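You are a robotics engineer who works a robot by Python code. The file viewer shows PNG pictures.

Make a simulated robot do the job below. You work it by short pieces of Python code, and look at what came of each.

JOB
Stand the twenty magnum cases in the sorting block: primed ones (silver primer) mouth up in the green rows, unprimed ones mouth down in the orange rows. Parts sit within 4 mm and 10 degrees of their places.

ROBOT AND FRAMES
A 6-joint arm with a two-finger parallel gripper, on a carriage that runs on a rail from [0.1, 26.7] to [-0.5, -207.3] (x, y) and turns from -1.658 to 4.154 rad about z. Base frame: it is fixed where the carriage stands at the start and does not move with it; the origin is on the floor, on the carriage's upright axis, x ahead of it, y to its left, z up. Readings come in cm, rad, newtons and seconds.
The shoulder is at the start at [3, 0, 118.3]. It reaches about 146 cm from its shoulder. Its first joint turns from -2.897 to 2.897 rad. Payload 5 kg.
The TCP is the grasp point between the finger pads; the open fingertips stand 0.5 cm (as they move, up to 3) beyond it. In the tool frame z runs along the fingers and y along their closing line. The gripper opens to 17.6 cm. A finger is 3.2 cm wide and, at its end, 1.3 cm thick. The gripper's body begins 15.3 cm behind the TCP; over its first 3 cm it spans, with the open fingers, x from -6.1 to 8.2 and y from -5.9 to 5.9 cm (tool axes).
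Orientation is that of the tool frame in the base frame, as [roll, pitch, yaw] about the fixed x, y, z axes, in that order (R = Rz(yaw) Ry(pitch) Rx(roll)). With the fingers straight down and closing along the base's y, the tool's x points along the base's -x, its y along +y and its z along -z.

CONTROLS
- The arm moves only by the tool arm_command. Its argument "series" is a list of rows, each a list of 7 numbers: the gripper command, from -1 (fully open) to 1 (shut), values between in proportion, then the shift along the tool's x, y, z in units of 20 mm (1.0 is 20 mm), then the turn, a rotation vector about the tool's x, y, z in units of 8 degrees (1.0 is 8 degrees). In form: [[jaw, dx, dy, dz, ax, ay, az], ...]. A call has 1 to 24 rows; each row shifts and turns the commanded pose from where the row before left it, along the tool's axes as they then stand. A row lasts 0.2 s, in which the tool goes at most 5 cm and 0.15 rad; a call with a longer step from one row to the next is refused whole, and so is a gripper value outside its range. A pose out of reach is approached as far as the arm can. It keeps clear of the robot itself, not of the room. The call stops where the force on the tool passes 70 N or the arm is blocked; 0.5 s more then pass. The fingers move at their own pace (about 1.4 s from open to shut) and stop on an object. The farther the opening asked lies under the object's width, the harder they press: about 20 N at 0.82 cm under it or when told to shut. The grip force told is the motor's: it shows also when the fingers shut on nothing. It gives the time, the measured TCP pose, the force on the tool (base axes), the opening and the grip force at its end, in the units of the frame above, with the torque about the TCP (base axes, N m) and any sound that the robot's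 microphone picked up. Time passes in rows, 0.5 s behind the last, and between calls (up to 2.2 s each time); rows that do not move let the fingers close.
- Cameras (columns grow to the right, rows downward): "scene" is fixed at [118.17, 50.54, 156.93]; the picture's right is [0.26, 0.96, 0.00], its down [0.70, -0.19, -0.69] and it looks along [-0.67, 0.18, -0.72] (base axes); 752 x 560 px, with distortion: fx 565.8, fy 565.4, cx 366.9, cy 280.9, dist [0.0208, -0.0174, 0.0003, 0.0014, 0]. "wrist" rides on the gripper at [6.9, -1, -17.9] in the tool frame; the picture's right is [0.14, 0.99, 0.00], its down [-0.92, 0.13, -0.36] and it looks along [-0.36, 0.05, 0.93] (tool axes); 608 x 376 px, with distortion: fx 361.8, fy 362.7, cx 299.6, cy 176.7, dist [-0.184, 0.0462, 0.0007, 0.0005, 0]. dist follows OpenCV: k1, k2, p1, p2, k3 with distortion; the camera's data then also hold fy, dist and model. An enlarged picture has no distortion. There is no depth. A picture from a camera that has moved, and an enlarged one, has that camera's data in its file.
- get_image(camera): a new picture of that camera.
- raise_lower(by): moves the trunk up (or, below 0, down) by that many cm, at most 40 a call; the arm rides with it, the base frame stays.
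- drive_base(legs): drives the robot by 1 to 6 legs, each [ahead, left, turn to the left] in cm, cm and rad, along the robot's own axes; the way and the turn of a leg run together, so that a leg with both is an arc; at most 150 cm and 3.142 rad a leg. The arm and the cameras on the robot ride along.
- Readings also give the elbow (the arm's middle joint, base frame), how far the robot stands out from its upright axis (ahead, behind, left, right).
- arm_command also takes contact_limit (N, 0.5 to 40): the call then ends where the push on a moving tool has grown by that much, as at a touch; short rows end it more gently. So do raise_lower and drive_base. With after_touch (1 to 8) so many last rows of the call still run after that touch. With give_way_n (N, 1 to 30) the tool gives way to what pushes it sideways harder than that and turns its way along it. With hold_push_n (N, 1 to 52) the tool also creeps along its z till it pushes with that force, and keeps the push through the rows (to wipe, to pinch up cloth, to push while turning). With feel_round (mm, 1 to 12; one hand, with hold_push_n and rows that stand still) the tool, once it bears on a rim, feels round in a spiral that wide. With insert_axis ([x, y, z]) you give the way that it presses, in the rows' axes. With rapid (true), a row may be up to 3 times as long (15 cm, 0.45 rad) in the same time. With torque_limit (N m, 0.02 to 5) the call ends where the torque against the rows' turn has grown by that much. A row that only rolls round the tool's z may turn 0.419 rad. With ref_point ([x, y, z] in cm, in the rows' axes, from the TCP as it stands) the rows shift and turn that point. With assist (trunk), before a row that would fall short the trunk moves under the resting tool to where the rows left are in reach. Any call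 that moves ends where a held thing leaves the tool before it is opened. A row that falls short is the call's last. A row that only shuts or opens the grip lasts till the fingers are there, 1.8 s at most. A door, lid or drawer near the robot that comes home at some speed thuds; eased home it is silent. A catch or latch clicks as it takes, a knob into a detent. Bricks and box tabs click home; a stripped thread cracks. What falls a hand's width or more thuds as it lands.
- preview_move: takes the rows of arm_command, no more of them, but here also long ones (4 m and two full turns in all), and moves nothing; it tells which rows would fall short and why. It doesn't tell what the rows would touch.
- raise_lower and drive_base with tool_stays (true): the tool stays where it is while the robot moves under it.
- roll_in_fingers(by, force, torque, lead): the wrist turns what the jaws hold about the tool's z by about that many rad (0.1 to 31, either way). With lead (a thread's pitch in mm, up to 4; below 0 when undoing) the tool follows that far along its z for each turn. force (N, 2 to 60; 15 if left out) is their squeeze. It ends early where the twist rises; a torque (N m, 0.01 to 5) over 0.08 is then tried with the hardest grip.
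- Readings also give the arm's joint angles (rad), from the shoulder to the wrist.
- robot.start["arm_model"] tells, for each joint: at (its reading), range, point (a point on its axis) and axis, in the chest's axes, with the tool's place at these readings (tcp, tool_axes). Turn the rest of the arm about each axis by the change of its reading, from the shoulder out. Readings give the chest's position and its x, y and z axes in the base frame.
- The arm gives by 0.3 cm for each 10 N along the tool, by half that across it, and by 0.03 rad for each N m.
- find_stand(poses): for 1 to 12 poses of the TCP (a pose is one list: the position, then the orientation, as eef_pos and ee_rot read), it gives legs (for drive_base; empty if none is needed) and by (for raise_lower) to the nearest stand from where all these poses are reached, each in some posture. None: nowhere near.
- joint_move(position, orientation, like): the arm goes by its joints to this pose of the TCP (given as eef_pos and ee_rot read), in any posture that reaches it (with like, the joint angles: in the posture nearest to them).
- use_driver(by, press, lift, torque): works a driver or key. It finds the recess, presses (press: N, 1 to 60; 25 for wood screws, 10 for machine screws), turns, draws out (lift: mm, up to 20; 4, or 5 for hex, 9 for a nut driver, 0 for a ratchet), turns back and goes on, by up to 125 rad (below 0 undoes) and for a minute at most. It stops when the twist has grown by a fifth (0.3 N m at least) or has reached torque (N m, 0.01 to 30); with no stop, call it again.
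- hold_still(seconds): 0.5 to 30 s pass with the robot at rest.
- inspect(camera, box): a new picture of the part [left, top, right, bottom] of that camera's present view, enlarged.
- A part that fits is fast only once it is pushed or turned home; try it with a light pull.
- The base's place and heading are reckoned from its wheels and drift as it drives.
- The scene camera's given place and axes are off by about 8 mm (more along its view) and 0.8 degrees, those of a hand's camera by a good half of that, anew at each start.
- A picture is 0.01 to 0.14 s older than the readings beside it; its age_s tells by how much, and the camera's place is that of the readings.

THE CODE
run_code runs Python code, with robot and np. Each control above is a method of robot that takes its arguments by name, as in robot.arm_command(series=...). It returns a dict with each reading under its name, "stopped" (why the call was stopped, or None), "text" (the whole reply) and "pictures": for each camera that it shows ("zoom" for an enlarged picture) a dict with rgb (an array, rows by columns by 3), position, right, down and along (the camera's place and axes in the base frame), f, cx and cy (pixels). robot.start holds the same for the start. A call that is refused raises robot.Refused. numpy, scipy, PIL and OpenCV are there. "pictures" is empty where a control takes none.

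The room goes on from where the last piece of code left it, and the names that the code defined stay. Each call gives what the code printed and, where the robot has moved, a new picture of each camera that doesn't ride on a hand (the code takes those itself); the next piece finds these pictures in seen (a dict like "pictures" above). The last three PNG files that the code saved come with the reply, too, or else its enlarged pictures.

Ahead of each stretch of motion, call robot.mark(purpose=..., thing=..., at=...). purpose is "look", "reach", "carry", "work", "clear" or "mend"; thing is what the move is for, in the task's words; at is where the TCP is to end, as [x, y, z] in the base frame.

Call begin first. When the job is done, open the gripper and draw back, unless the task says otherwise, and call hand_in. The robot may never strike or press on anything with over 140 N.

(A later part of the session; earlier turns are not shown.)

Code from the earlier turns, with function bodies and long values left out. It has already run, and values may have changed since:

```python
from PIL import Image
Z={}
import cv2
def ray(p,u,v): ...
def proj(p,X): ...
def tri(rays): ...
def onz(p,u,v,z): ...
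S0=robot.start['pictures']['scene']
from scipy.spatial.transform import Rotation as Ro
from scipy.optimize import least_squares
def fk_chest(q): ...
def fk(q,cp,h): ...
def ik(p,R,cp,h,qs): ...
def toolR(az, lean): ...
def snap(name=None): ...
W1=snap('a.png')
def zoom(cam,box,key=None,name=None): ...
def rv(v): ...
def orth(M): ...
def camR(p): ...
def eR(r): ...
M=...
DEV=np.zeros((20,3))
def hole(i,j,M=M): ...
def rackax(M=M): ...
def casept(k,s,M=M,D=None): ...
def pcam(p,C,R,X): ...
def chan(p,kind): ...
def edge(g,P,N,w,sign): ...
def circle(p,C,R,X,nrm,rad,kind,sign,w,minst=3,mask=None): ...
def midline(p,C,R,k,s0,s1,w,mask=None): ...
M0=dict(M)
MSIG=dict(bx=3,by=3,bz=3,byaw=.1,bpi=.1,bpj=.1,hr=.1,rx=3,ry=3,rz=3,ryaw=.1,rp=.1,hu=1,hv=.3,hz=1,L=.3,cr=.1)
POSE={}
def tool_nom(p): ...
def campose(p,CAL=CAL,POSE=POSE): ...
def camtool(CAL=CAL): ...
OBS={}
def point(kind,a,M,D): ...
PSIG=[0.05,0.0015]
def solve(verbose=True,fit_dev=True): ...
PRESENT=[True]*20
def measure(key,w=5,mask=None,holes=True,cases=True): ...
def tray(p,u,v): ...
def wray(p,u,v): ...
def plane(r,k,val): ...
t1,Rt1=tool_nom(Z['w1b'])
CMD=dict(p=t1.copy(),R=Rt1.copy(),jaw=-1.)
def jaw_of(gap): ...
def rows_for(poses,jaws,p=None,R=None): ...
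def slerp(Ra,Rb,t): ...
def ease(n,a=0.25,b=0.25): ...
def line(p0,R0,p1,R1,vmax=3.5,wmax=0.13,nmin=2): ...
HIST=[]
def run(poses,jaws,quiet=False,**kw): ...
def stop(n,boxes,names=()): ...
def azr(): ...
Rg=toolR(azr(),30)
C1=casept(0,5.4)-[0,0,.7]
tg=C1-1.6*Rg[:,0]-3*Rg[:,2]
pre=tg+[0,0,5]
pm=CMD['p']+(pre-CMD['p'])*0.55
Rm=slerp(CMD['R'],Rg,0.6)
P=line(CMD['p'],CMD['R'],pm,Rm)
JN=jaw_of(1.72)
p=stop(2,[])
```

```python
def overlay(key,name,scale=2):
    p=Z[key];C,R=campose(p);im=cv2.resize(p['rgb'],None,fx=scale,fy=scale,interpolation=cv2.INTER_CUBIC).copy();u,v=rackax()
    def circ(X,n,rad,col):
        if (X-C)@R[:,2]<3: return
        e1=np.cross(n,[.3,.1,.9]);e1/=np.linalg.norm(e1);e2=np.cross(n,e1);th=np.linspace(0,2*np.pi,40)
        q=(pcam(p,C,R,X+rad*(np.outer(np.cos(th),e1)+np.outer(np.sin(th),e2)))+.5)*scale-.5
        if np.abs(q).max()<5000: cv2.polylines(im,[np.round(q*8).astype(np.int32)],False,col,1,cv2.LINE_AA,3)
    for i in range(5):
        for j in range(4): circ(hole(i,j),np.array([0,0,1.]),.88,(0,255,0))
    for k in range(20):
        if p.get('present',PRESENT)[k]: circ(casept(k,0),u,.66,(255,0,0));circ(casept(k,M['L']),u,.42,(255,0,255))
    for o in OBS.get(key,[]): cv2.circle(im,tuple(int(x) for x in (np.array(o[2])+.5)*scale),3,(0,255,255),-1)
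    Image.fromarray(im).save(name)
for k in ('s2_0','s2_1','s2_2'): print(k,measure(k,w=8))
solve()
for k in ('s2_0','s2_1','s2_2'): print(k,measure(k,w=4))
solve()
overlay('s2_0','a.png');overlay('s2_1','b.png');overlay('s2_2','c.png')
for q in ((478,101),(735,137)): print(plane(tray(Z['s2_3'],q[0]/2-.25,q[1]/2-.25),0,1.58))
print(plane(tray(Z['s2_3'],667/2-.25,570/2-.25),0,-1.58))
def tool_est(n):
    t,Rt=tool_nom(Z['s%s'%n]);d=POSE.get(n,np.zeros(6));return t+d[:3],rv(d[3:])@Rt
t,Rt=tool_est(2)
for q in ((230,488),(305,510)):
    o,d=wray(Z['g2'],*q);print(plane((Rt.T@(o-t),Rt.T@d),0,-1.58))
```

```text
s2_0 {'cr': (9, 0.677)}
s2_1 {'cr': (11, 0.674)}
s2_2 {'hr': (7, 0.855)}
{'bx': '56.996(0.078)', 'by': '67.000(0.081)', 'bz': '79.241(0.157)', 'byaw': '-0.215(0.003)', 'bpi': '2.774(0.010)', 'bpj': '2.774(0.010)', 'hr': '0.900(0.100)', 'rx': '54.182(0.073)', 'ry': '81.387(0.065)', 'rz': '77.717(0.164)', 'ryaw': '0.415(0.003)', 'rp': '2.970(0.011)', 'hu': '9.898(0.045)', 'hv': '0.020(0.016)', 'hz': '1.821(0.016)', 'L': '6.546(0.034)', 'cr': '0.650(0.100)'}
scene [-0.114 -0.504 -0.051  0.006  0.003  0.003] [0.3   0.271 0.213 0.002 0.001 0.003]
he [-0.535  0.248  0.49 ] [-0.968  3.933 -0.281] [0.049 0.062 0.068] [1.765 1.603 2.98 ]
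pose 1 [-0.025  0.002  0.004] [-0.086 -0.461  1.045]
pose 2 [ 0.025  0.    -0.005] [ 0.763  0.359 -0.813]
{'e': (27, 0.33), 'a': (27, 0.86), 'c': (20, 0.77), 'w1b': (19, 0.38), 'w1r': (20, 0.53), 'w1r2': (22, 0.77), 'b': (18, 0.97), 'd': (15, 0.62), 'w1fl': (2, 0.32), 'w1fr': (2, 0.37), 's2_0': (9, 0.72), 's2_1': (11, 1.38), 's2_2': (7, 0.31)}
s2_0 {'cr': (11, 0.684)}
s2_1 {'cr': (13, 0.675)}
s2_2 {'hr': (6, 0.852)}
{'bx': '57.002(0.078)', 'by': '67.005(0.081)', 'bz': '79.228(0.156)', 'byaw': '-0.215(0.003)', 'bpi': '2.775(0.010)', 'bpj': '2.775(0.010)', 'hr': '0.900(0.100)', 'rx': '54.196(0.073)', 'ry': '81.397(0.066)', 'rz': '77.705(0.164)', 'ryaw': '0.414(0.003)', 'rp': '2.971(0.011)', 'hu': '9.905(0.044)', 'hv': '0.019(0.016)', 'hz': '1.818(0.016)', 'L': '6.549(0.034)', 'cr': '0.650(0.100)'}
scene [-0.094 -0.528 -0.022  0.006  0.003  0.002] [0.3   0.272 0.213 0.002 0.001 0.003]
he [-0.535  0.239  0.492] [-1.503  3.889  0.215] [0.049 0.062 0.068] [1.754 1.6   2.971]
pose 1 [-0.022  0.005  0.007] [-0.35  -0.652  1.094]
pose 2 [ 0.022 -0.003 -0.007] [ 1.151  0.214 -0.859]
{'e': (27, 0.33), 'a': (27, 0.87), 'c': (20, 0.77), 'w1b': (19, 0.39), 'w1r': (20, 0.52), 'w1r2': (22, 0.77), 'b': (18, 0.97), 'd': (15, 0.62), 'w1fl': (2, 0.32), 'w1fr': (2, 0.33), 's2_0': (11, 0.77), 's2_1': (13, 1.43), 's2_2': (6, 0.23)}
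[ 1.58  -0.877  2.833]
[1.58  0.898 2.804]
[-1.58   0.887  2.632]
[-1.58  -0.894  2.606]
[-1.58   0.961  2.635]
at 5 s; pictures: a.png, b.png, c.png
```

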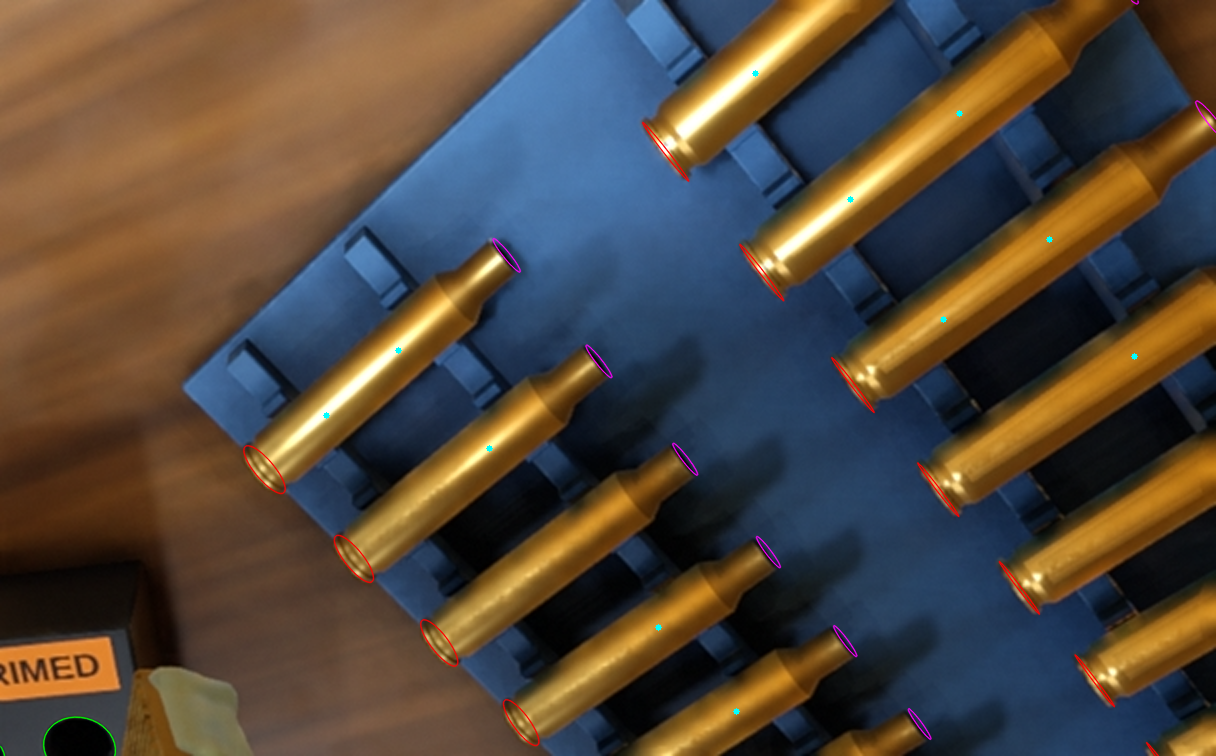

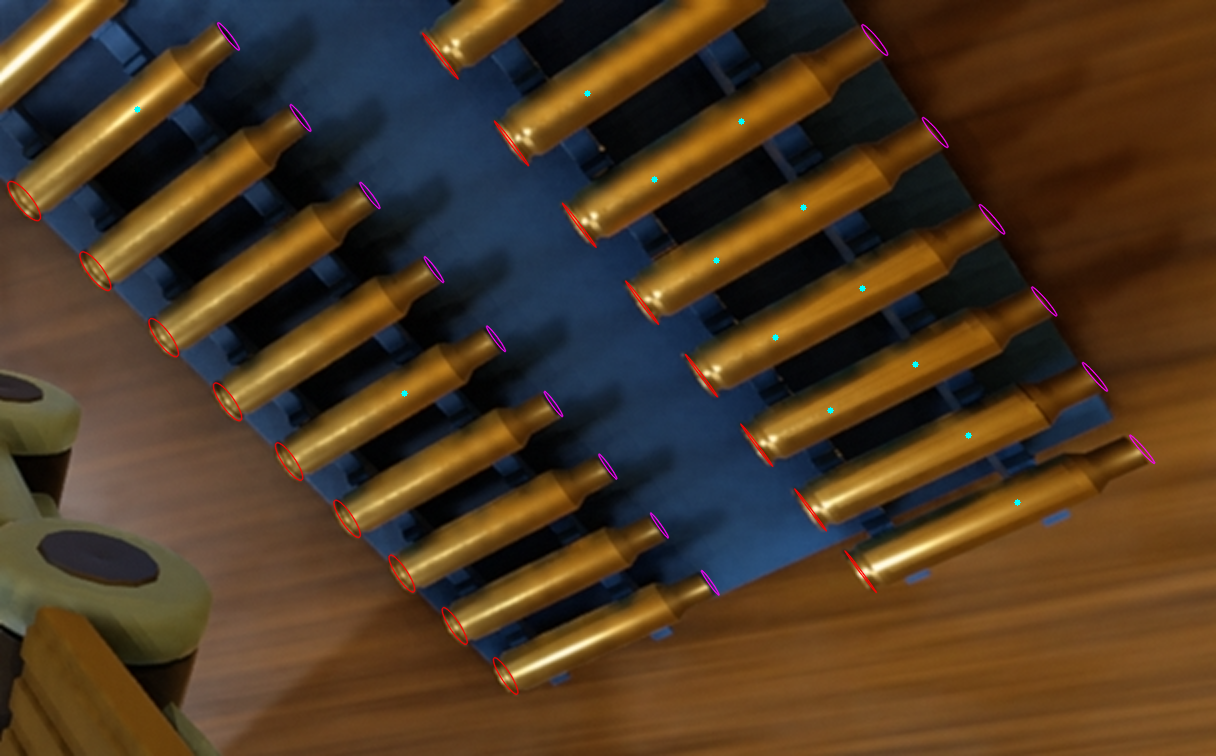

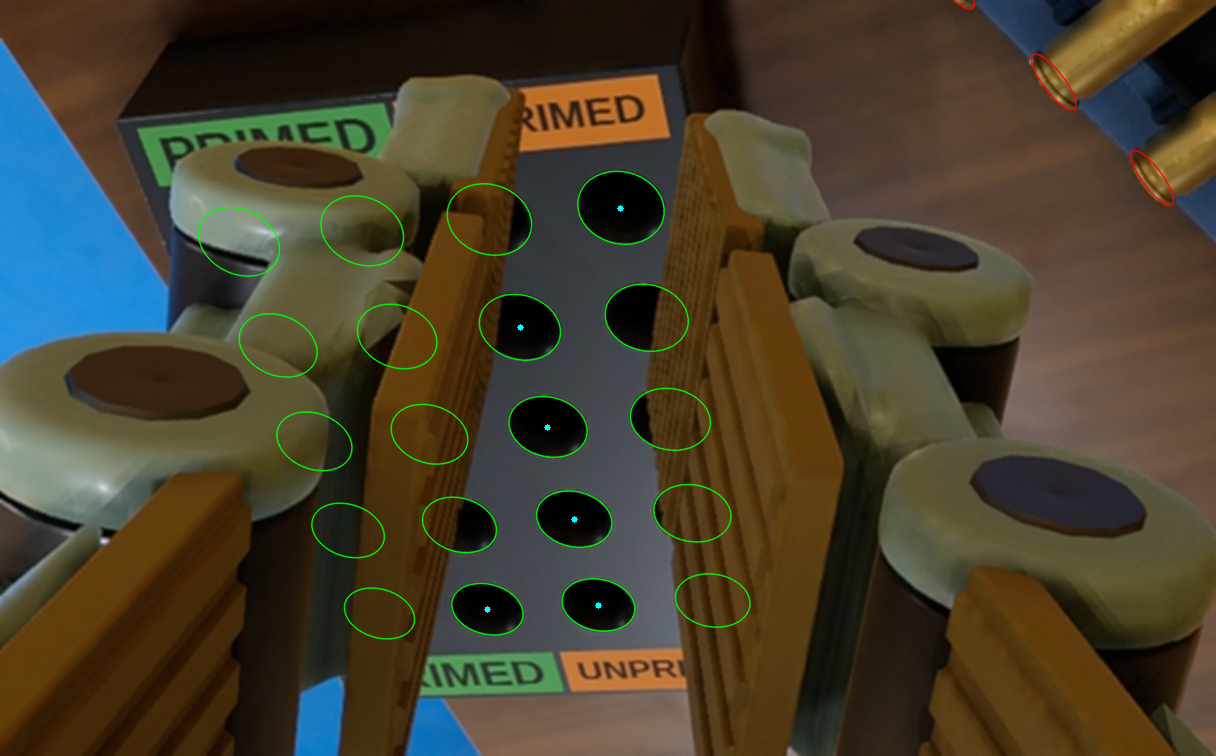

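```python
z=zoom('wrist',[325,25,425,95],'s2_4','a.png');z['stop']=2
z=zoom('scene',[425,283,485,328],'lug','b.png')
print(pcam(z,*campose(z),np.array([casept(0,1.1),casept(0,4.4)])))
```

```text
[[214.925 261.635]
 [371.265 160.959]]
at 5 s; pictures: a.png, b.png
```

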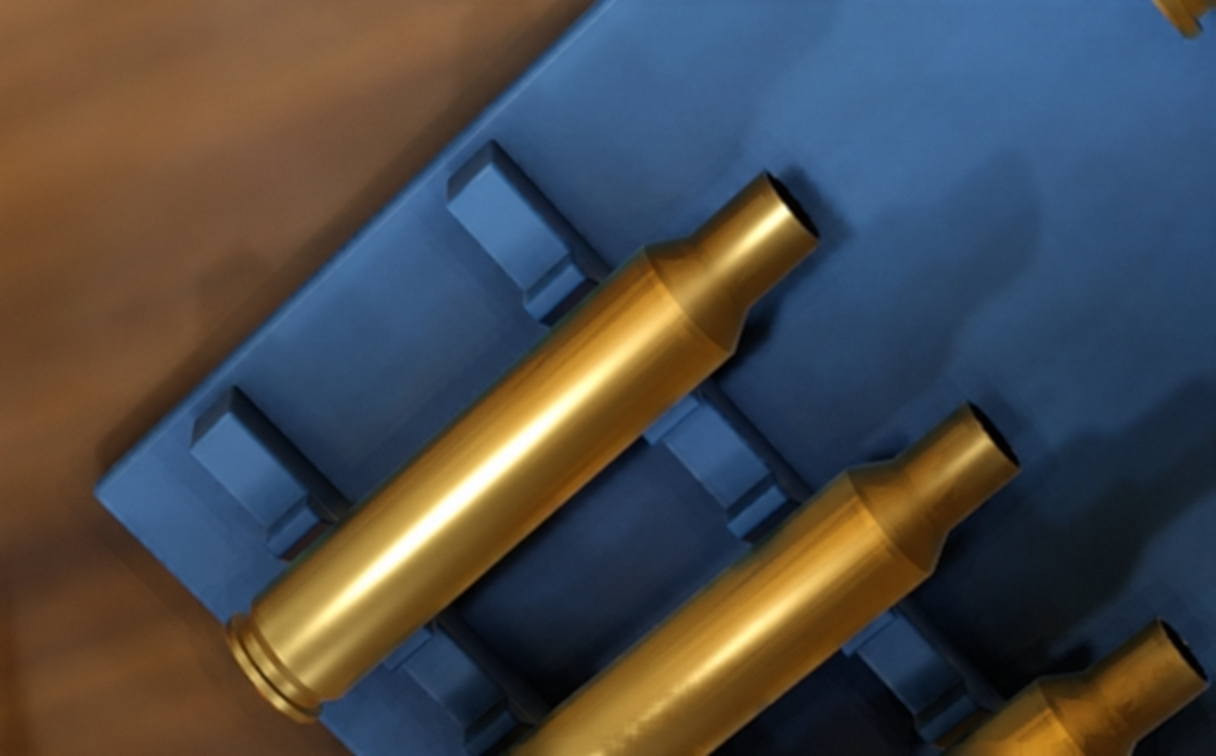

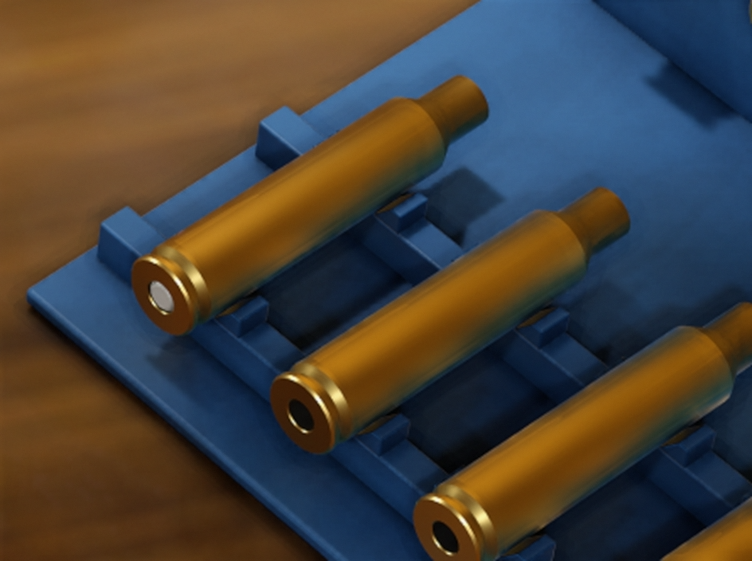

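```python
u,v=rackax();O=casept(0,0)
def rel(X): return np.array([(X-O)@u,(X-O)@v,X[2]-O[2]])
def w2(q): return wray(Z['s2_4'],q[0]/2-.25,q[1]/2-.25)
for nm,a,b in (('plate corner',(96,490),(28,290)),('rail1 end a',(191,451),(102,222)),('rail1 end b',(228,414),(128,207)),('rail2 end a',(447,205),(260,123)),('rail2 end b',(486,165),(285,107)),('lug2 +v outer a',(655,445),(403,212)),('lug2 outer b',(700,402),(427,197)),('lug1 outer a',(393,672),(242,315)),('lug1 b',(432,634),(267,301))):
    X,e=tri([w2(a),wray(Z['lug'],*b)]);print(nm,rel(X),round(e[0],3))
print('block bottom',tri([wray(Z['w1b'],645/2,38/2),wray(Z['s2_2'],168/2,43/2)]))
for z in (75,75.3,75.6,76): print(z,plane(wray(Z['e'],152,533),2,z),plane(wray(Z['e'],520,518),2,z))
print(plane(wray(Z['e'],150,476),2,M['bz']),plane(wray(Z['e'],527,460),2,M['bz']))
print('card',tri([wray(Z['f'],251,288),ray(W1,444/2,578/2)]),tri([wray(Z['f'],452,116),ray(W1,500/2,708/2)]))
print(plane(wray(Z['w1r2'],50/2,675/2),2,75.6))
```

```text
plate corner [-0.465 -2.246 -1.526] 0.002
rail1 end a [ 0.789 -2.045 -0.67 ] 0.002
rail1 end b [ 1.314 -2.042 -0.685] 0.017
rail2 end a [ 4.151 -2.045 -0.716] 0.005
rail2 end b [ 4.666 -2.052 -0.701] 0.026
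lug2 +v outer a [ 4.166  0.935 -0.201] 0.017
lug2 outer b [ 4.717  0.918 -0.257] 0.01
lug1 outer a [ 0.805  0.915 -0.194] 0.001
lug1 b [ 1.339  0.908 -0.262] 0.004
block bottom (array([53.606, 66.049, 75.901]), [np.float64(0.005534041904025497), np.float64(0.005534041904031874)])
75 [70.019 62.445 75.   ] [72.583 74.142 75.   ]
75.3 [70.195 62.399 75.3  ] [72.75  74.054 75.3  ]
75.6 [70.371 62.353 75.6  ] [72.916 73.966 75.6  ]
76 [70.606 62.293 76.   ] [73.138 73.848 76.   ]
[70.524 62.259 79.228] [73.024 73.818 79.228]
card (array([85.121, 79.253, 76.643]), [np.float64(0.20204928743097533), np.float64(0.20204928743098488)]) (array([84.502, 87.246, 89.701]), [np.float64(1.4840448912359792), np.float64(1.4840448912359911)])
[85.353 91.426 75.6  ]
at 5 s; pictures: none, as the robot has not moved
```

```python
ZT=2.7
def grasp_pose(k,lean,s1,d,roll=0.):
    R=toolR(azr(),lean);u,v=rackax();sg=1 if lean>0 else -1
    A=casept(k,s1);p=A-np.array([0,0,d])-sg*1.6*R[:,0]-ZT*R[:,2]
    if roll:
        Q=rv(u*np.radians(roll));p=A+Q@(p-A);R=Q@R
    return p,R
tg,Rg=grasp_pose(0,30,5.8,0.785);print(tg)
P=line(CMD['p'],CMD['R'],tg+[0,0,3],Rg,vmax=3.0,wmax=0.11);print(len(P))
robot.mark(purpose='reach',thing='primed magnum case',at=[float(x) for x in tg])
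r=run(P,JN)
p=stop(3,[[170,60,430,220],[330,60,608,230],[255,115,345,205]]);Image.fromarray(p['rgb']).resize((1216,752),Image.BICUBIC).save('a.png')
overlay('s3_0','b.png')
q=proj(S0,casept(0,5))[0];zoom('scene',[int(q[0]-50),int(q[1]-45),int(q[0]+50),int(q[1]+30)],'g3','c.png');
```

```text
[51.882 86.709 80.058]
8
time_s: 7.5
eef_pos: [51.61, 86.87, 82.99]
ee_rot: [-3.139, 0.527, 1.985]
ft_force: [-0.4, 0.2, 0.1]
torque: [0.0, 0.01, -0.05]
finger_gap: 1.77
grasp_force: 0.0
joint angles: [-0.703, 1.004, 0.0, 1.583, -0.513, 0.96, 2.599]
elbow: [30.84, 77.43, 149.64]
joints allow a turn about the tool's z of: [0.349, -5.585]
trunk travel left (down, up): [-15.0, 20.0]
robot x, y, heading: [-0.22, 26.28, 0.358]
stands out: [75.1, 102.4, 62.3, 245.1]
chest position: [-0.03, 26.36, 118.36]
chest axes: [[0.9376, 0.3478, 0.0], [-0.3478, 0.9376, 0.0001], [0.0, 0.0, 1.0]]
stop 3 cam-tool minus cmd [-0.257  0.107 -0.056] [-4.501 -2.52   0.842]
at 7 s; pictures: scene, a.png, b.png, c.png
```

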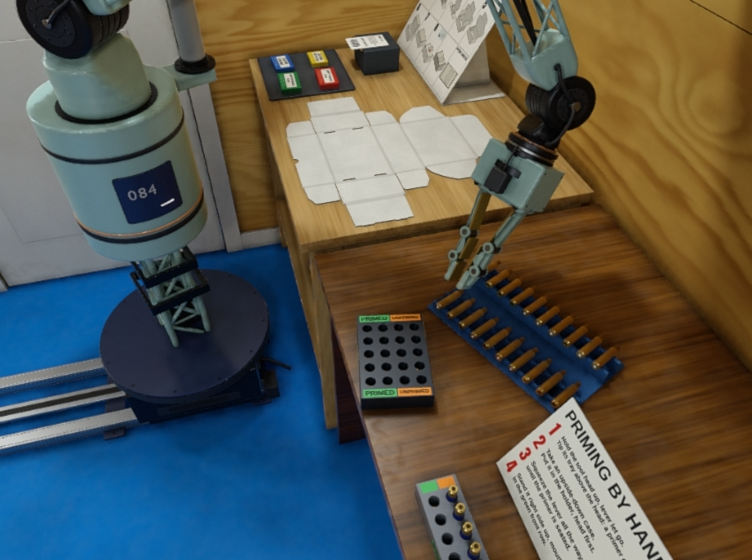

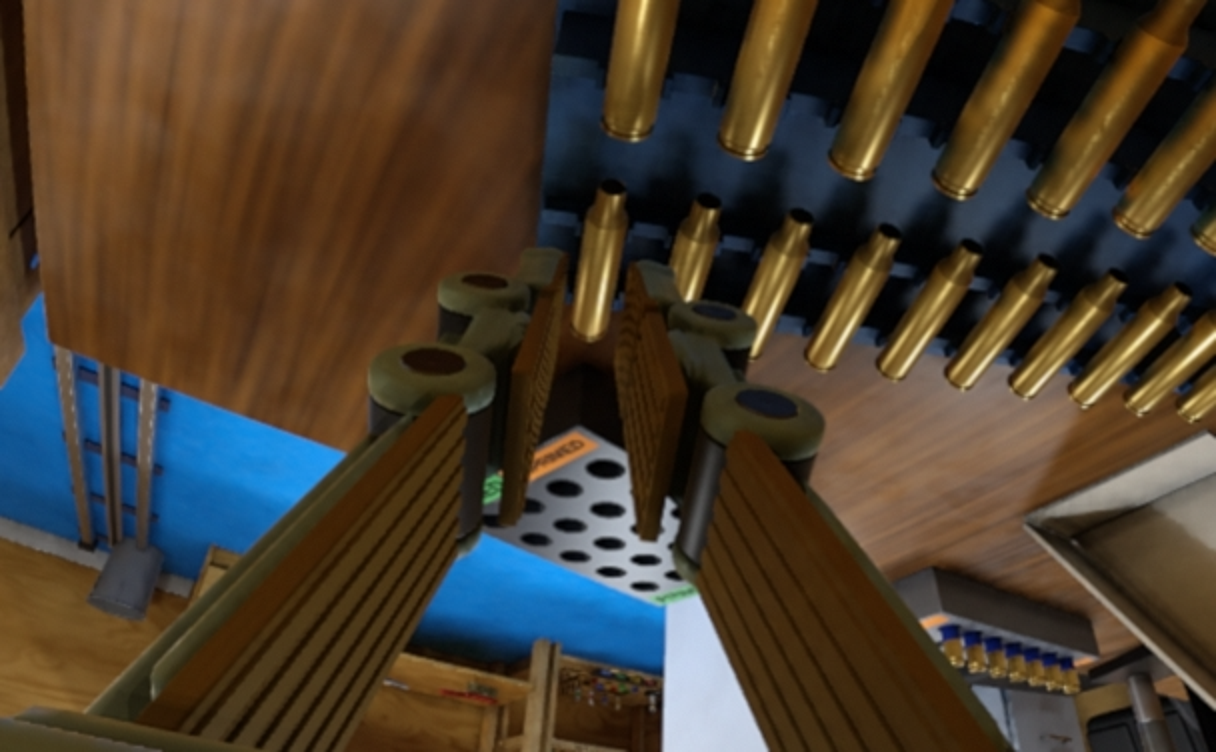

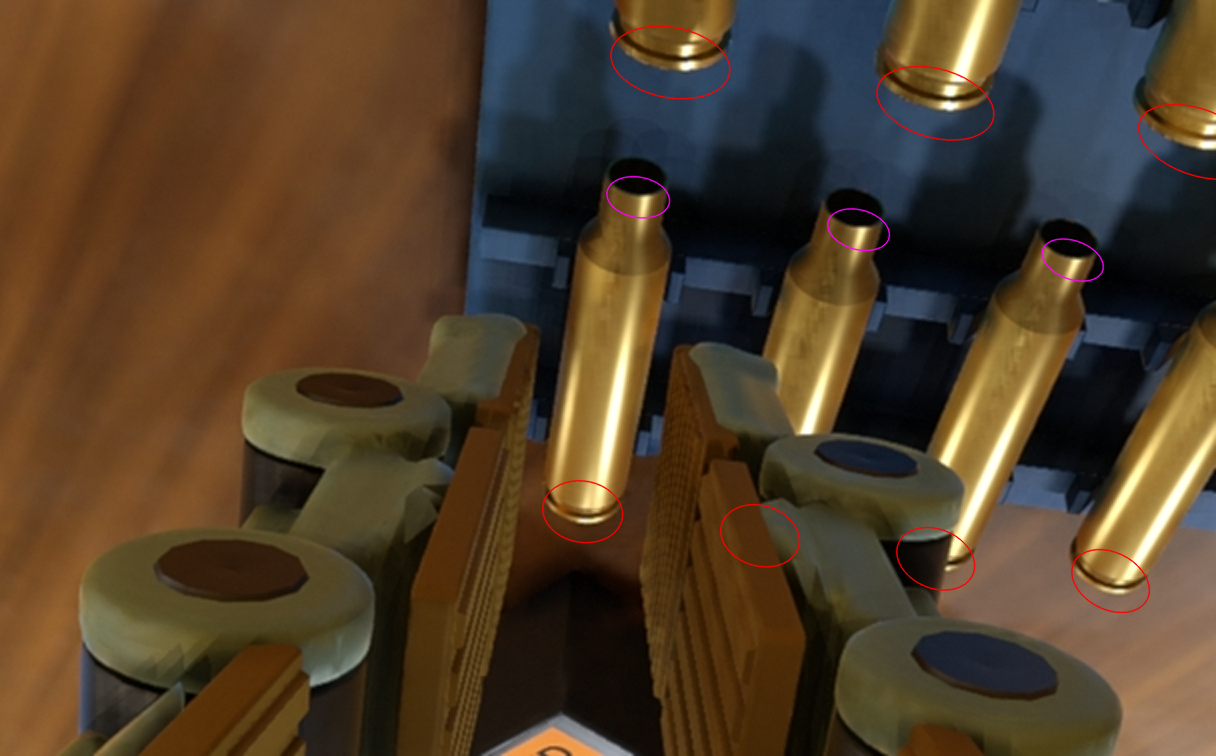

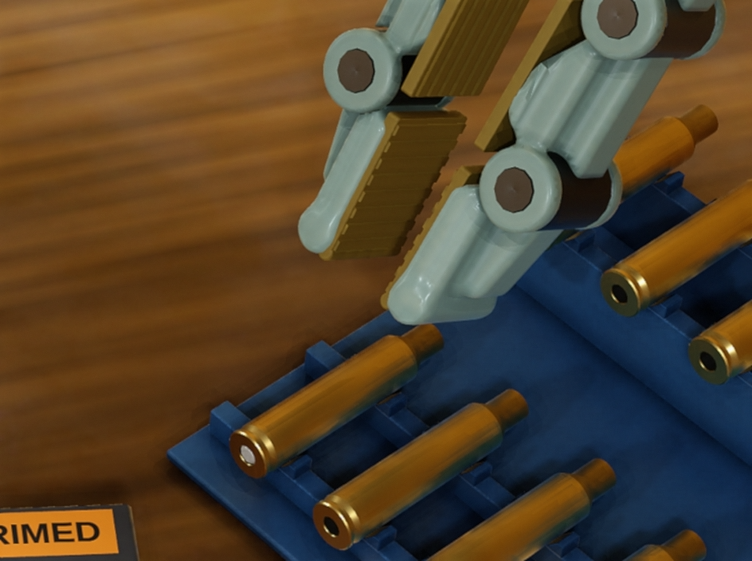

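```python
def arc(p,C,R,X,nrm,rad,kind,sign,w,dirv,minst=4,mask=None,half=65):
    # part of a circle round the image direction dirv; fits a shift only
    e1=np.cross(nrm,[0.3,0.1,0.9]);e1/=np.linalg.norm(e1);e2=np.cross(nrm,e1);th=np.linspace(0,2*np.pi,72,endpoint=False)
    P0=pcam(p,C,R,X+rad*(np.outer(np.cos(th),e1)+np.outer(np.sin(th),e2)));c=pcam(p,C,R,X)[0]
    T=np.roll(P0,-1,0)-np.roll(P0,1,0);N=np.c_[T[:,1],-T[:,0]];N/=np.linalg.norm(N,axis=1)[:,None];N*=np.sign(((P0-c)*N).sum(1))[:,None]
    sel=N@dirv>np.cos(np.radians(half));P0=P0[sel];N=N[sel];sh=np.zeros(2)
    if sel.sum()<8: return None
    for ww in (w,max(w/2,2.5),2.5):
        P=P0+sh;off,st,ok=edge(chan(p,kind),P,N,ww,sign);ok&=st>minst
        if mask is not None: ok&=~mask(P)
        if ok.sum()<0.7*len(P): return None
        A=N[ok];b=off[ok];wt=np.ones(len(b))
        for it in range(8):
            x=np.linalg.solve((A*wt[:,None]).T@(A*wt[:,None])+.05*np.eye(2),(A*wt[:,None]).T@(b*wt));res=A@x-b;wt=1/np.sqrt(1+(res/0.5)**2)
        sh+=x
    if (np.abs(res)<0.8).sum()<0.65*len(P): return None
    return c+sh
def fingermask(p,gap=1.77):
    # rough outline of both fingers in this wrist picture
    Ct,Rt=camtool();m=np.zeros(p['rgb'].shape[:2],np.uint8);g=gap/2
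    for sg in (-1,1):
        for (z0,z1,y0,y1,xw) in ((2.8,-1.6,g-.03,g+1.45,1.7),(-1.2,-3.6,g,g+2.75,2.15),(-2,-7,g-.03,g+2.4,1.8),(-5.7,-8.3,g+.5,g+3.2,2.15),(-7,-14,g+1.,g+4.,1.8)):
            X=np.array([[x,sg*y,z] for x in(-xw,xw) for y in (y0,y1) for z in (z0,z1)])
            cv2.fillConvexPoly(m,cv2.convexHull(np.round(np.clip(pcam(p,Ct,Rt,X),-2e4,2e4)).astype(np.int32)),1)
    def f(P):
        x=np.clip(np.round(P[:,0]).astype(int),0,m.shape[1]-1);y=np.clip(np.round(P[:,1]).astype(int),0,m.shape[0]-1);return m[y,x]>0
    f.m=m;return f
NECK=0.41
def ends(key,w=5,mask=None):
    p=Z[key];C,R=campose(p);u,v=rackax();L=[];H,Wd=p['rgb'].shape[:2]
    for k in range(20):
        if not p['present'][k]: continue
        X=casept(k,M['L']);dv=(C-X)/np.linalg.norm(C-X);q=pcam(p,C,R,np.array([X,X-u]));d=q[1]-q[0];d/=np.linalg.norm(d)
        if (X-C)@R[:,2]<3 or not(10<q[0,0]<Wd-10 and 10<q[0,1]<H-10): continue
        sg=0.25+0.008*p['f']/np.linalg.norm(X-C)
        if dv@u>0.3:
            o=arc(p,C,R,X,u,NECK,'lum',1,w,d,mask=mask,minst=10)
            if o is not None: L.append(('case',(k,-1),o,None,sg*1.3))
    OBS[key]=OBS[key]+L;return len(L)
def meas(key,w=5,gap=1.77):
    mk=fingermask(Z[key],gap) if Z[key].get('stop') is not None and Z[key]['stop']!=1 else None
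    a=measure(key,w,mk);a['m']=ends(key,w,mk);return a
for key,b in (('s3_3',[230,190,370,310]),('s3_4',[490,190,608,376])):
    z=zoom('wrist',b,key);z['stop']=3
OBS['s3_0']=[('case',(k,-1),np.array(q)/2-.25,None,1.) for k,q in ((0,(636,177)),(1,(852,207)),(2,(1068,238)))]
solve(False)
for it in range(2):
    for k in ('s3_0','s3_1','s3_3','s2_0','s2_1','s2_2','s2_4'): print(k,meas(k,w=5))
    solve(it==1)
overlay('s3_0','a.png');overlay('s3_1','b.png');overlay('s3_3','c.png')
```

```text
s3_0 {'cr': (3, 0.691), 'm': 3}
s3_1 {'cr': (14, 0.666), 'm': 7}
s3_3 {'hr': (3, 0.863), 'm': 0}
s2_0 {'cr': (11, 0.68), 'm': 0}
s2_1 {'cr': (10, 0.676), 'm': 0}
s2_2 {'hr': (6, 0.856), 'm': 0}
s2_4 {'cr': (3, 0.66), 'm': 0}
s3_0 {'cr': (2, 0.669), 'm': 3}
s3_1 {'cr': (12, 0.672), 'm': 7}
s3_3 {'hr': (6, 0.858), 'm': 0}
s2_0 {'cr': (7, 0.675), 'm': 0}
s2_1 {'cr': (11, 0.677), 'm': 0}
s2_2 {'hr': (6, 0.862), 'm': 0}
s2_4 {'cr': (3, 0.666), 'm': 0}
{'bx': '57.118(0.055)', 'by': '66.841(0.059)', 'bz': '78.778(0.084)', 'byaw': '-0.212(0.003)', 'bpi': '2.800(0.007)', 'bpj': '2.800(0.007)', 'hr': '0.900(0.100)', 'rx': '54.244(0.050)', 'ry': '81.346(0.053)', 'rz': '77.246(0.087)', 'ryaw': '0.417(0.003)', 'rp': '2.996(0.007)', 'hu': '9.994(0.034)', 'hv': '0.021(0.015)', 'hz': '1.831(0.013)', 'L': '6.610(0.027)', 'cr': '0.650(0.100)'}
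scene [ 0.646 -0.689  0.128  0.006  0.004  0.005] [0.193 0.233 0.188 0.002 0.001 0.003]
he [-0.515  0.282  0.427] [ 1.127  5.364 -2.787] [0.045 0.06  0.069] [1.395 1.191 2.592]
pose 1 [-0.03  -0.05  -0.016] [ 0.283 -1.041  0.386]
pose 2 [-0.015  0.028 -0.066] [1.606 0.725 0.496]
pose 3 [0.043 0.026 0.082] [-0.286  1.114 -0.629]
{'e': (27, 0.32), 'a': (27, 0.96), 'c': (20, 0.83), 'w1b': (19, 0.33), 'w1r': (20, 0.59), 'w1r2': (22, 0.8), 'b': (18, 0.95), 'd': (15, 0.67), 'w1fl': (2, 0.46), 'w1fr': (2, 0.98), 's2_0': (7, 0.99), 's2_1': (11, 1.58), 's2_2': (6, 0.29), 's3_0': (5, 0.47), 's3_1': (19, 1.1), 's3_3': (6, 0.85), 's2_4': (3, 0.75)}
at 7 s; pictures: a.png, b.png, c.png
```

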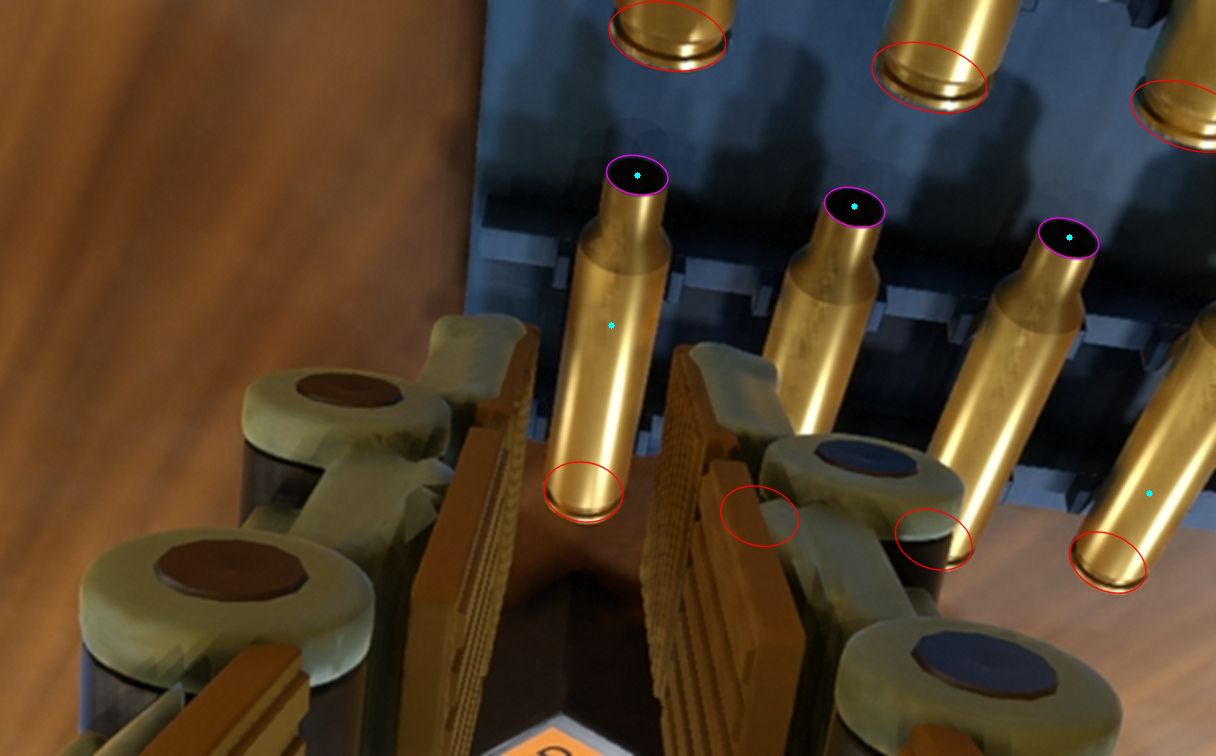

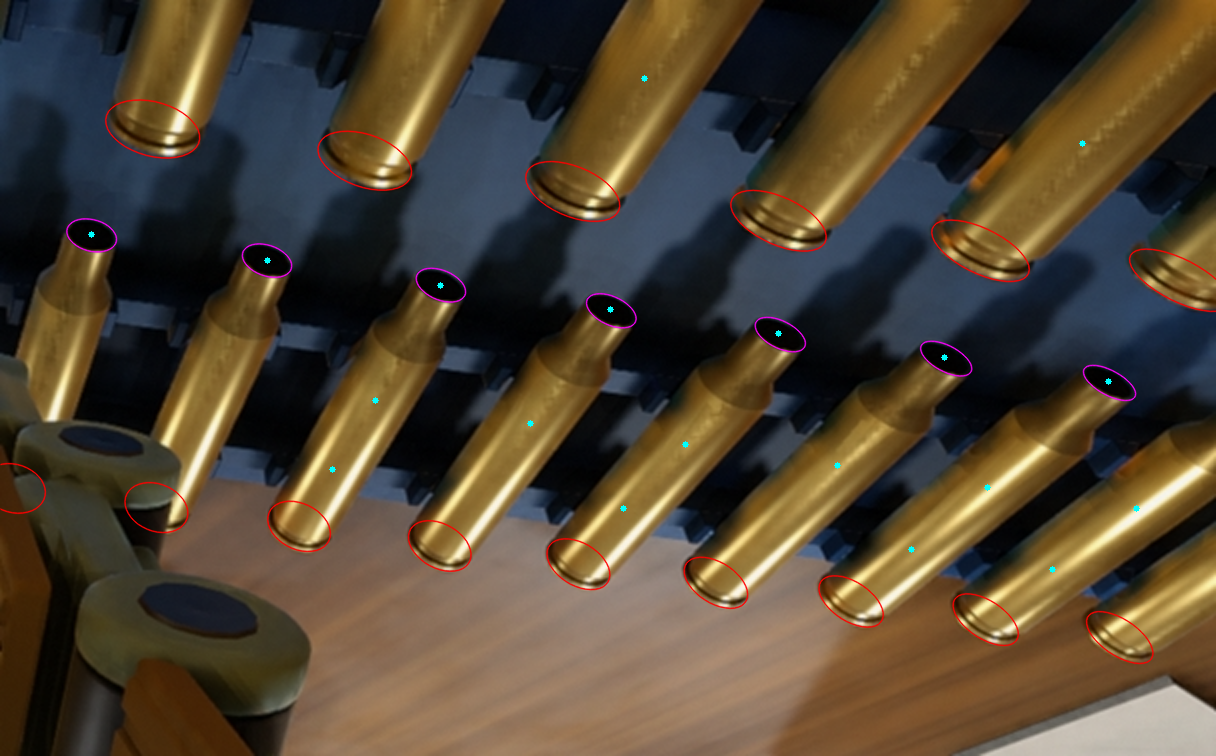

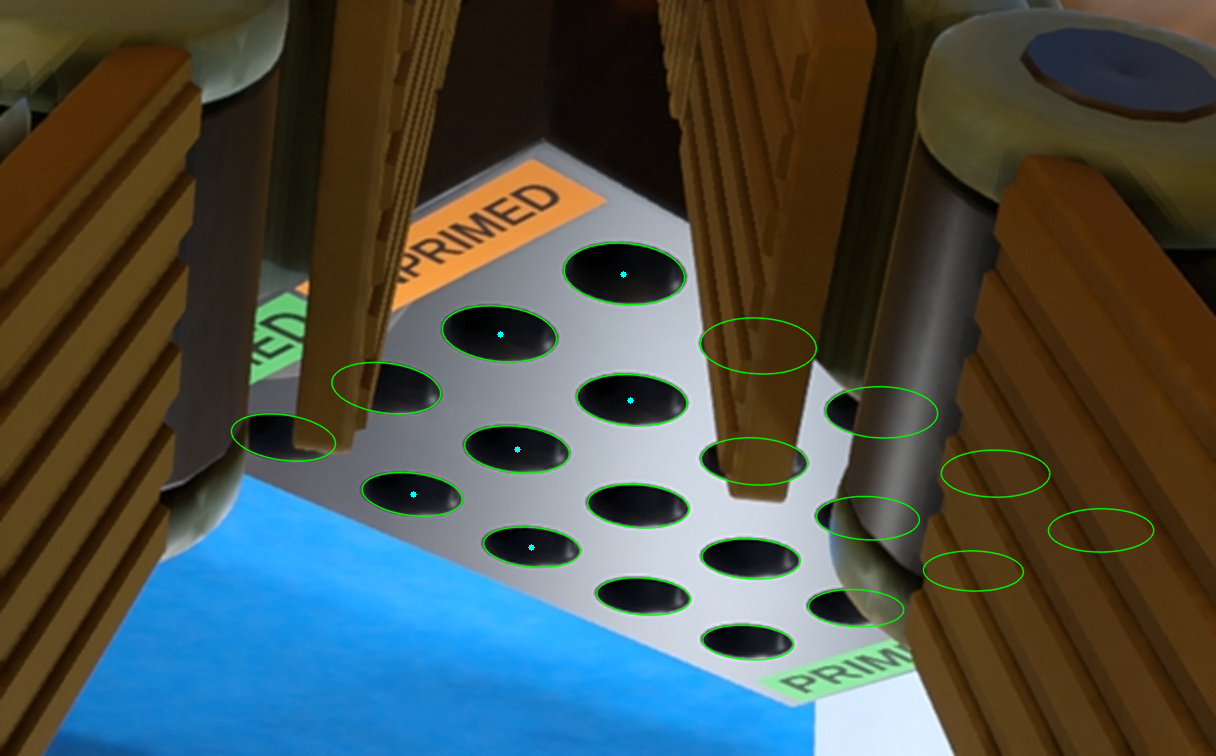

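```python
M0.update(bpi=2.8,bpj=2.8,rp=3.0,hu=10.0,hv=0.);MSIG.update(bpi=.002,bpj=.002,rp=.002,hu=.02,hv=.02);PSIG[:]=[0.06,0.0015]
solve()
def tipfit():
    obs=[(tray(Z['s2_3'],478/2-.25,101/2-.25),(1.58,-.885)),(tray(Z['s2_3'],735/2-.25,137/2-.25),(1.58,.885)),(tray(Z['s2_3'],667/2-.25,570/2-.25),(-1.58,.885))]
    for key,n,qs in (('g2',2,((230,488),(305,510))),('g3',3,((326,260),(383,305)))):
        t,Rt=tool_est(n)
        for q,y in zip(qs,(-.885,.885)):
            o,d=wray(Z[key],*q);obs.append(((Rt.T@(o-t),Rt.T@d),(-1.58,y)))
    f=lambda x:np.concatenate([np.cross(np.array([a+x[0],b+x[1],x[2]])-o,d) for (o,d),(a,b) in obs])
    s=least_squares(f,[0,0,2.7]);print(s.x,np.linalg.norm(s.fun.reshape(-1,3),axis=1))
tipfit()
t,Rt=tool_est(3);tg,Rg=grasp_pose(0,30,5.8,0.785);u,v=rackax()
print('est-cmd',t-CMD['p'],'to go (u,v,z)',(tg-t)@u,(tg-t)@v,(tg-t)[2],'rot',Ro.from_matrix(Rg@Rt.T).as_rotvec()*1000)
print(DEV.T)
Image.fromarray(Z['s3_4']['rgb']).resize((1216,756)).save('a.png')
```

```text
{'bx': '57.126(0.057)', 'by': '66.836(0.055)', 'bz': '78.777(0.073)', 'byaw': '-0.212(0.003)', 'bpi': '2.801(0.002)', 'bpj': '2.800(0.002)', 'hr': '0.900(0.100)', 'rx': '54.245(0.053)', 'ry': '81.351(0.057)', 'rz': '77.242(0.074)', 'ryaw': '0.416(0.003)', 'rp': '2.999(0.002)', 'hu': '10.000(0.016)', 'hv': '0.014(0.012)', 'hz': '1.829(0.013)', 'L': '6.610(0.024)', 'cr': '0.650(0.100)'}
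scene [ 0.678 -0.694  0.174  0.006  0.004  0.005] [0.121 0.227 0.133 0.002 0.001 0.003]
he [-0.513  0.275  0.43 ] [ 0.951  5.086 -2.66 ] [0.04  0.06  0.065] [1.406 1.189 2.632]
pose 1 [-0.038 -0.061 -0.013] [ 0.335 -1.158  0.491]
pose 2 [-0.016  0.029 -0.074] [1.685 0.516 0.409]
pose 3 [0.05  0.037 0.086] [-0.128  1.334 -0.691]
{'e': (27, 0.32), 'a': (27, 0.96), 'c': (20, 0.83), 'w1b': (19, 0.33), 'w1r': (20, 0.58), 'w1r2': (22, 0.8), 'b': (18, 0.95), 'd': (15, 0.66), 'w1fl': (2, 0.47), 'w1fr': (2, 0.92), 's2_0': (7, 0.98), 's2_1': (11, 1.57), 's2_2': (6, 0.32), 's3_0': (5, 0.47), 's3_1': (19, 1.11), 's3_3': (6, 0.85), 's2_4': (3, 0.8)}
[-0.01   0.031  2.917] [0.033 0.022 0.066 0.07  0.037 0.073 0.129]
est-cmd [-0.207  0.144  0.03 ] to go (u,v,z) -0.27662787197468164 0.14340752336030324 -3.492361507379357 rot [4.628 1.19  2.31 ]
[[ 0.031  0.014  0.012  0.019 -0.005  0.004 -0.001 -0.021 -0.028 -0.025  0.03   0.    -0.007 -0.008  0.009  0.005  0.003 -0.023 -0.003 -0.008]
 [ 0.005 -0.006 -0.018 -0.004  0.012  0.003  0.005 -0.001  0.003  0.019  0.004  0.005  0.014  0.012  0.011  0.012  0.015  0.023  0.022  0.027]
 [ 0.021  0.023  0.013  0.012  0.006 -0.005 -0.025 -0.039 -0.046 -0.007 -0.008 -0.019 -0.004 -0.01  -0.008 -0.02  -0.012 -0.001 -0.025 -0.007]]
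at 7 s; pictures: a.png
```

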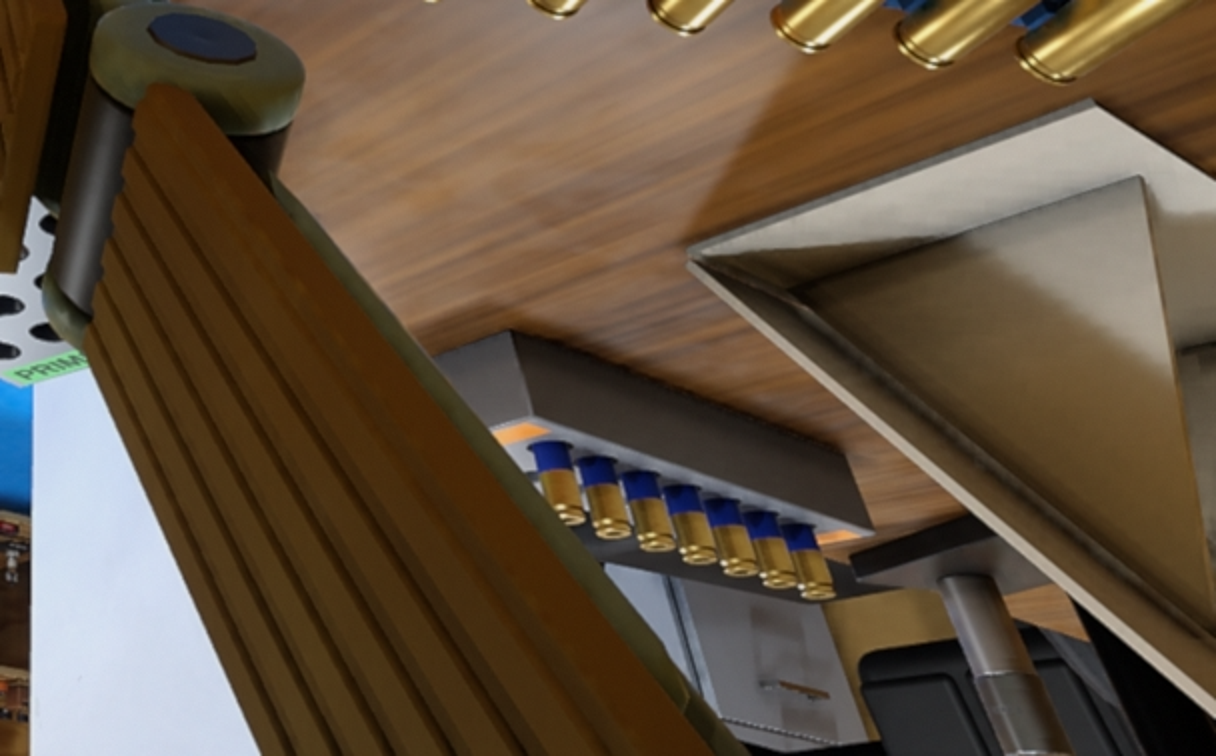

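```python
ZT=2.92
tg,Rg=grasp_pose(0,30,5.8,0.785)
t,Rt=tool_est(3);CMD.update(p=t.copy(),R=Rt.copy())
h=(t-tg)[2]
P=[(tg+[0,0,h-0.5],Rg)]+[(tg+[0,0,x],Rg) for x in np.linspace(h-1.0,0,6)]
r=run(P,JN,contact_limit=3)
p=stop(4,[[170,60,430,220],[330,60,608,230],[230,190,370,310]])
q=proj(S0,casept(0,5))[0];zoom('scene',[int(q[0]-40),int(q[1]-35),int(q[0]+40),int(q[1]+25)],'g4','c.png');
for it in range(2):
    for k in ('s4_0','s4_1','s4_2'): a=meas(k,w=8 if it==0 else 4);print(k,a)
    solve(it==1)
overlay('s4_0','b.png')
t,Rt=tool_est(4);tg,Rg=grasp_pose(0,30,5.8,0.785);u,v=rackax()
print('to go (u,v,z)',(tg-t)@u,(tg-t)@v,(tg-t)[2],'rot',Ro.from_matrix(Rg@Rt.T).as_rotvec()*1000)
```

```text
time_s: 9.4
eef_pos: [51.89, 86.6, 79.68]
ee_rot: [-3.14, 0.524, 1.989]
ft_force: [-1.6, -0.5, 0.5]
torque: [0.0, 0.06, 0.01]
finger_gap: 1.77
grasp_force: 0.9
joint angles: [-0.698, 1.042, 0.0, 1.578, -0.529, 0.925, 2.616]
elbow: [31.62, 78.15, 147.18]
joints allow a turn about the tool's z of: [0.349, -5.585]
trunk travel left (down, up): [-15.0, 20.0]
robot x, y, heading: [-0.22, 26.28, 0.358]
stands out: [75.2, 102.4, 61.9, 245.1]
chest position: [-0.04, 26.36, 118.36]
chest axes: [[0.9376, 0.3478, 0.0001], [-0.3478, 0.9376, 0.0], [0.0, 0.0, 1.0]]
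stop 4 cam-tool minus cmd [ 0.234 -0.17   0.122] [-2.169 -2.042  0.509]
s4_0 {'cr': (1, 0.693), 'm': 2}
s4_1 {'cr': (6, 0.671), 'm': 6}
s4_2 {'hr': (7, 0.866), 'm': 0}
s4_0 {'cr': (2, 0.672), 'm': 3}
s4_1 {'cr': (10, 0.667), 'm': 6}
s4_2 {'hr': (7, 0.867), 'm': 0}
{'bx': '57.156(0.053)', 'by': '66.828(0.051)', 'bz': '78.796(0.067)', 'byaw': '-0.213(0.003)', 'bpi': '2.801(0.002)', 'bpj': '2.800(0.002)', 'hr': '0.900(0.100)', 'rx': '54.286(0.047)', 'ry': '81.339(0.053)', 'rz': '77.268(0.067)', 'ryaw': '0.416(0.003)', 'rp': '2.999(0.002)', 'hu': '9.999(0.016)', 'hv': '0.017(0.012)', 'hz': '1.831(0.011)', 'L': '6.610(0.023)', 'cr': '0.650(0.100)'}
scene [ 0.711 -0.772  0.157  0.006  0.004  0.004] [0.116 0.218 0.127 0.002 0.001 0.003]
he [-0.525  0.267  0.432] [ 0.922  5.227 -1.972] [0.037 0.059 0.063] [1.314 1.02  2.48 ]
pose 1 [-0.02  -0.058  0.004] [ 0.483 -1.46   0.322]
pose 2 [ 0.016  0.038 -0.056] [1.686 0.316 0.289]
pose 3 [0.101 0.036 0.101] [-0.061  1.251 -0.669]
pose 4 [-0.102 -0.01  -0.05 ] [0.293 0.494 0.079]
{'e': (27, 0.34), 'a': (27, 1.01), 'c': (20, 0.85), 'w1b': (19, 0.33), 'w1r': (20, 0.56), 'w1r2': (22, 0.81), 'b': (18, 0.95), 'd': (15, 0.67), 'w1fl': (2, 0.53), 'w1fr': (2, 0.72), 's2_0': (7, 1.09), 's2_1': (11, 1.52), 's2_2': (6, 0.36), 's3_0': (5, 0.41), 's3_1': (19, 1.08), 's3_3': (6, 0.89), 's2_4': (3, 0.89), 's4_0': (5, 0.66), 's4_1': (16, 0.81), 's4_2': (7, 0.31)}
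to go (u,v,z) 0.19661330123989873 -0.015592033646885174 -0.045309876603155885 rot [ 1.876  1.547 -1.307]
at 9 s; pictures: scene, c.png, b.png
```

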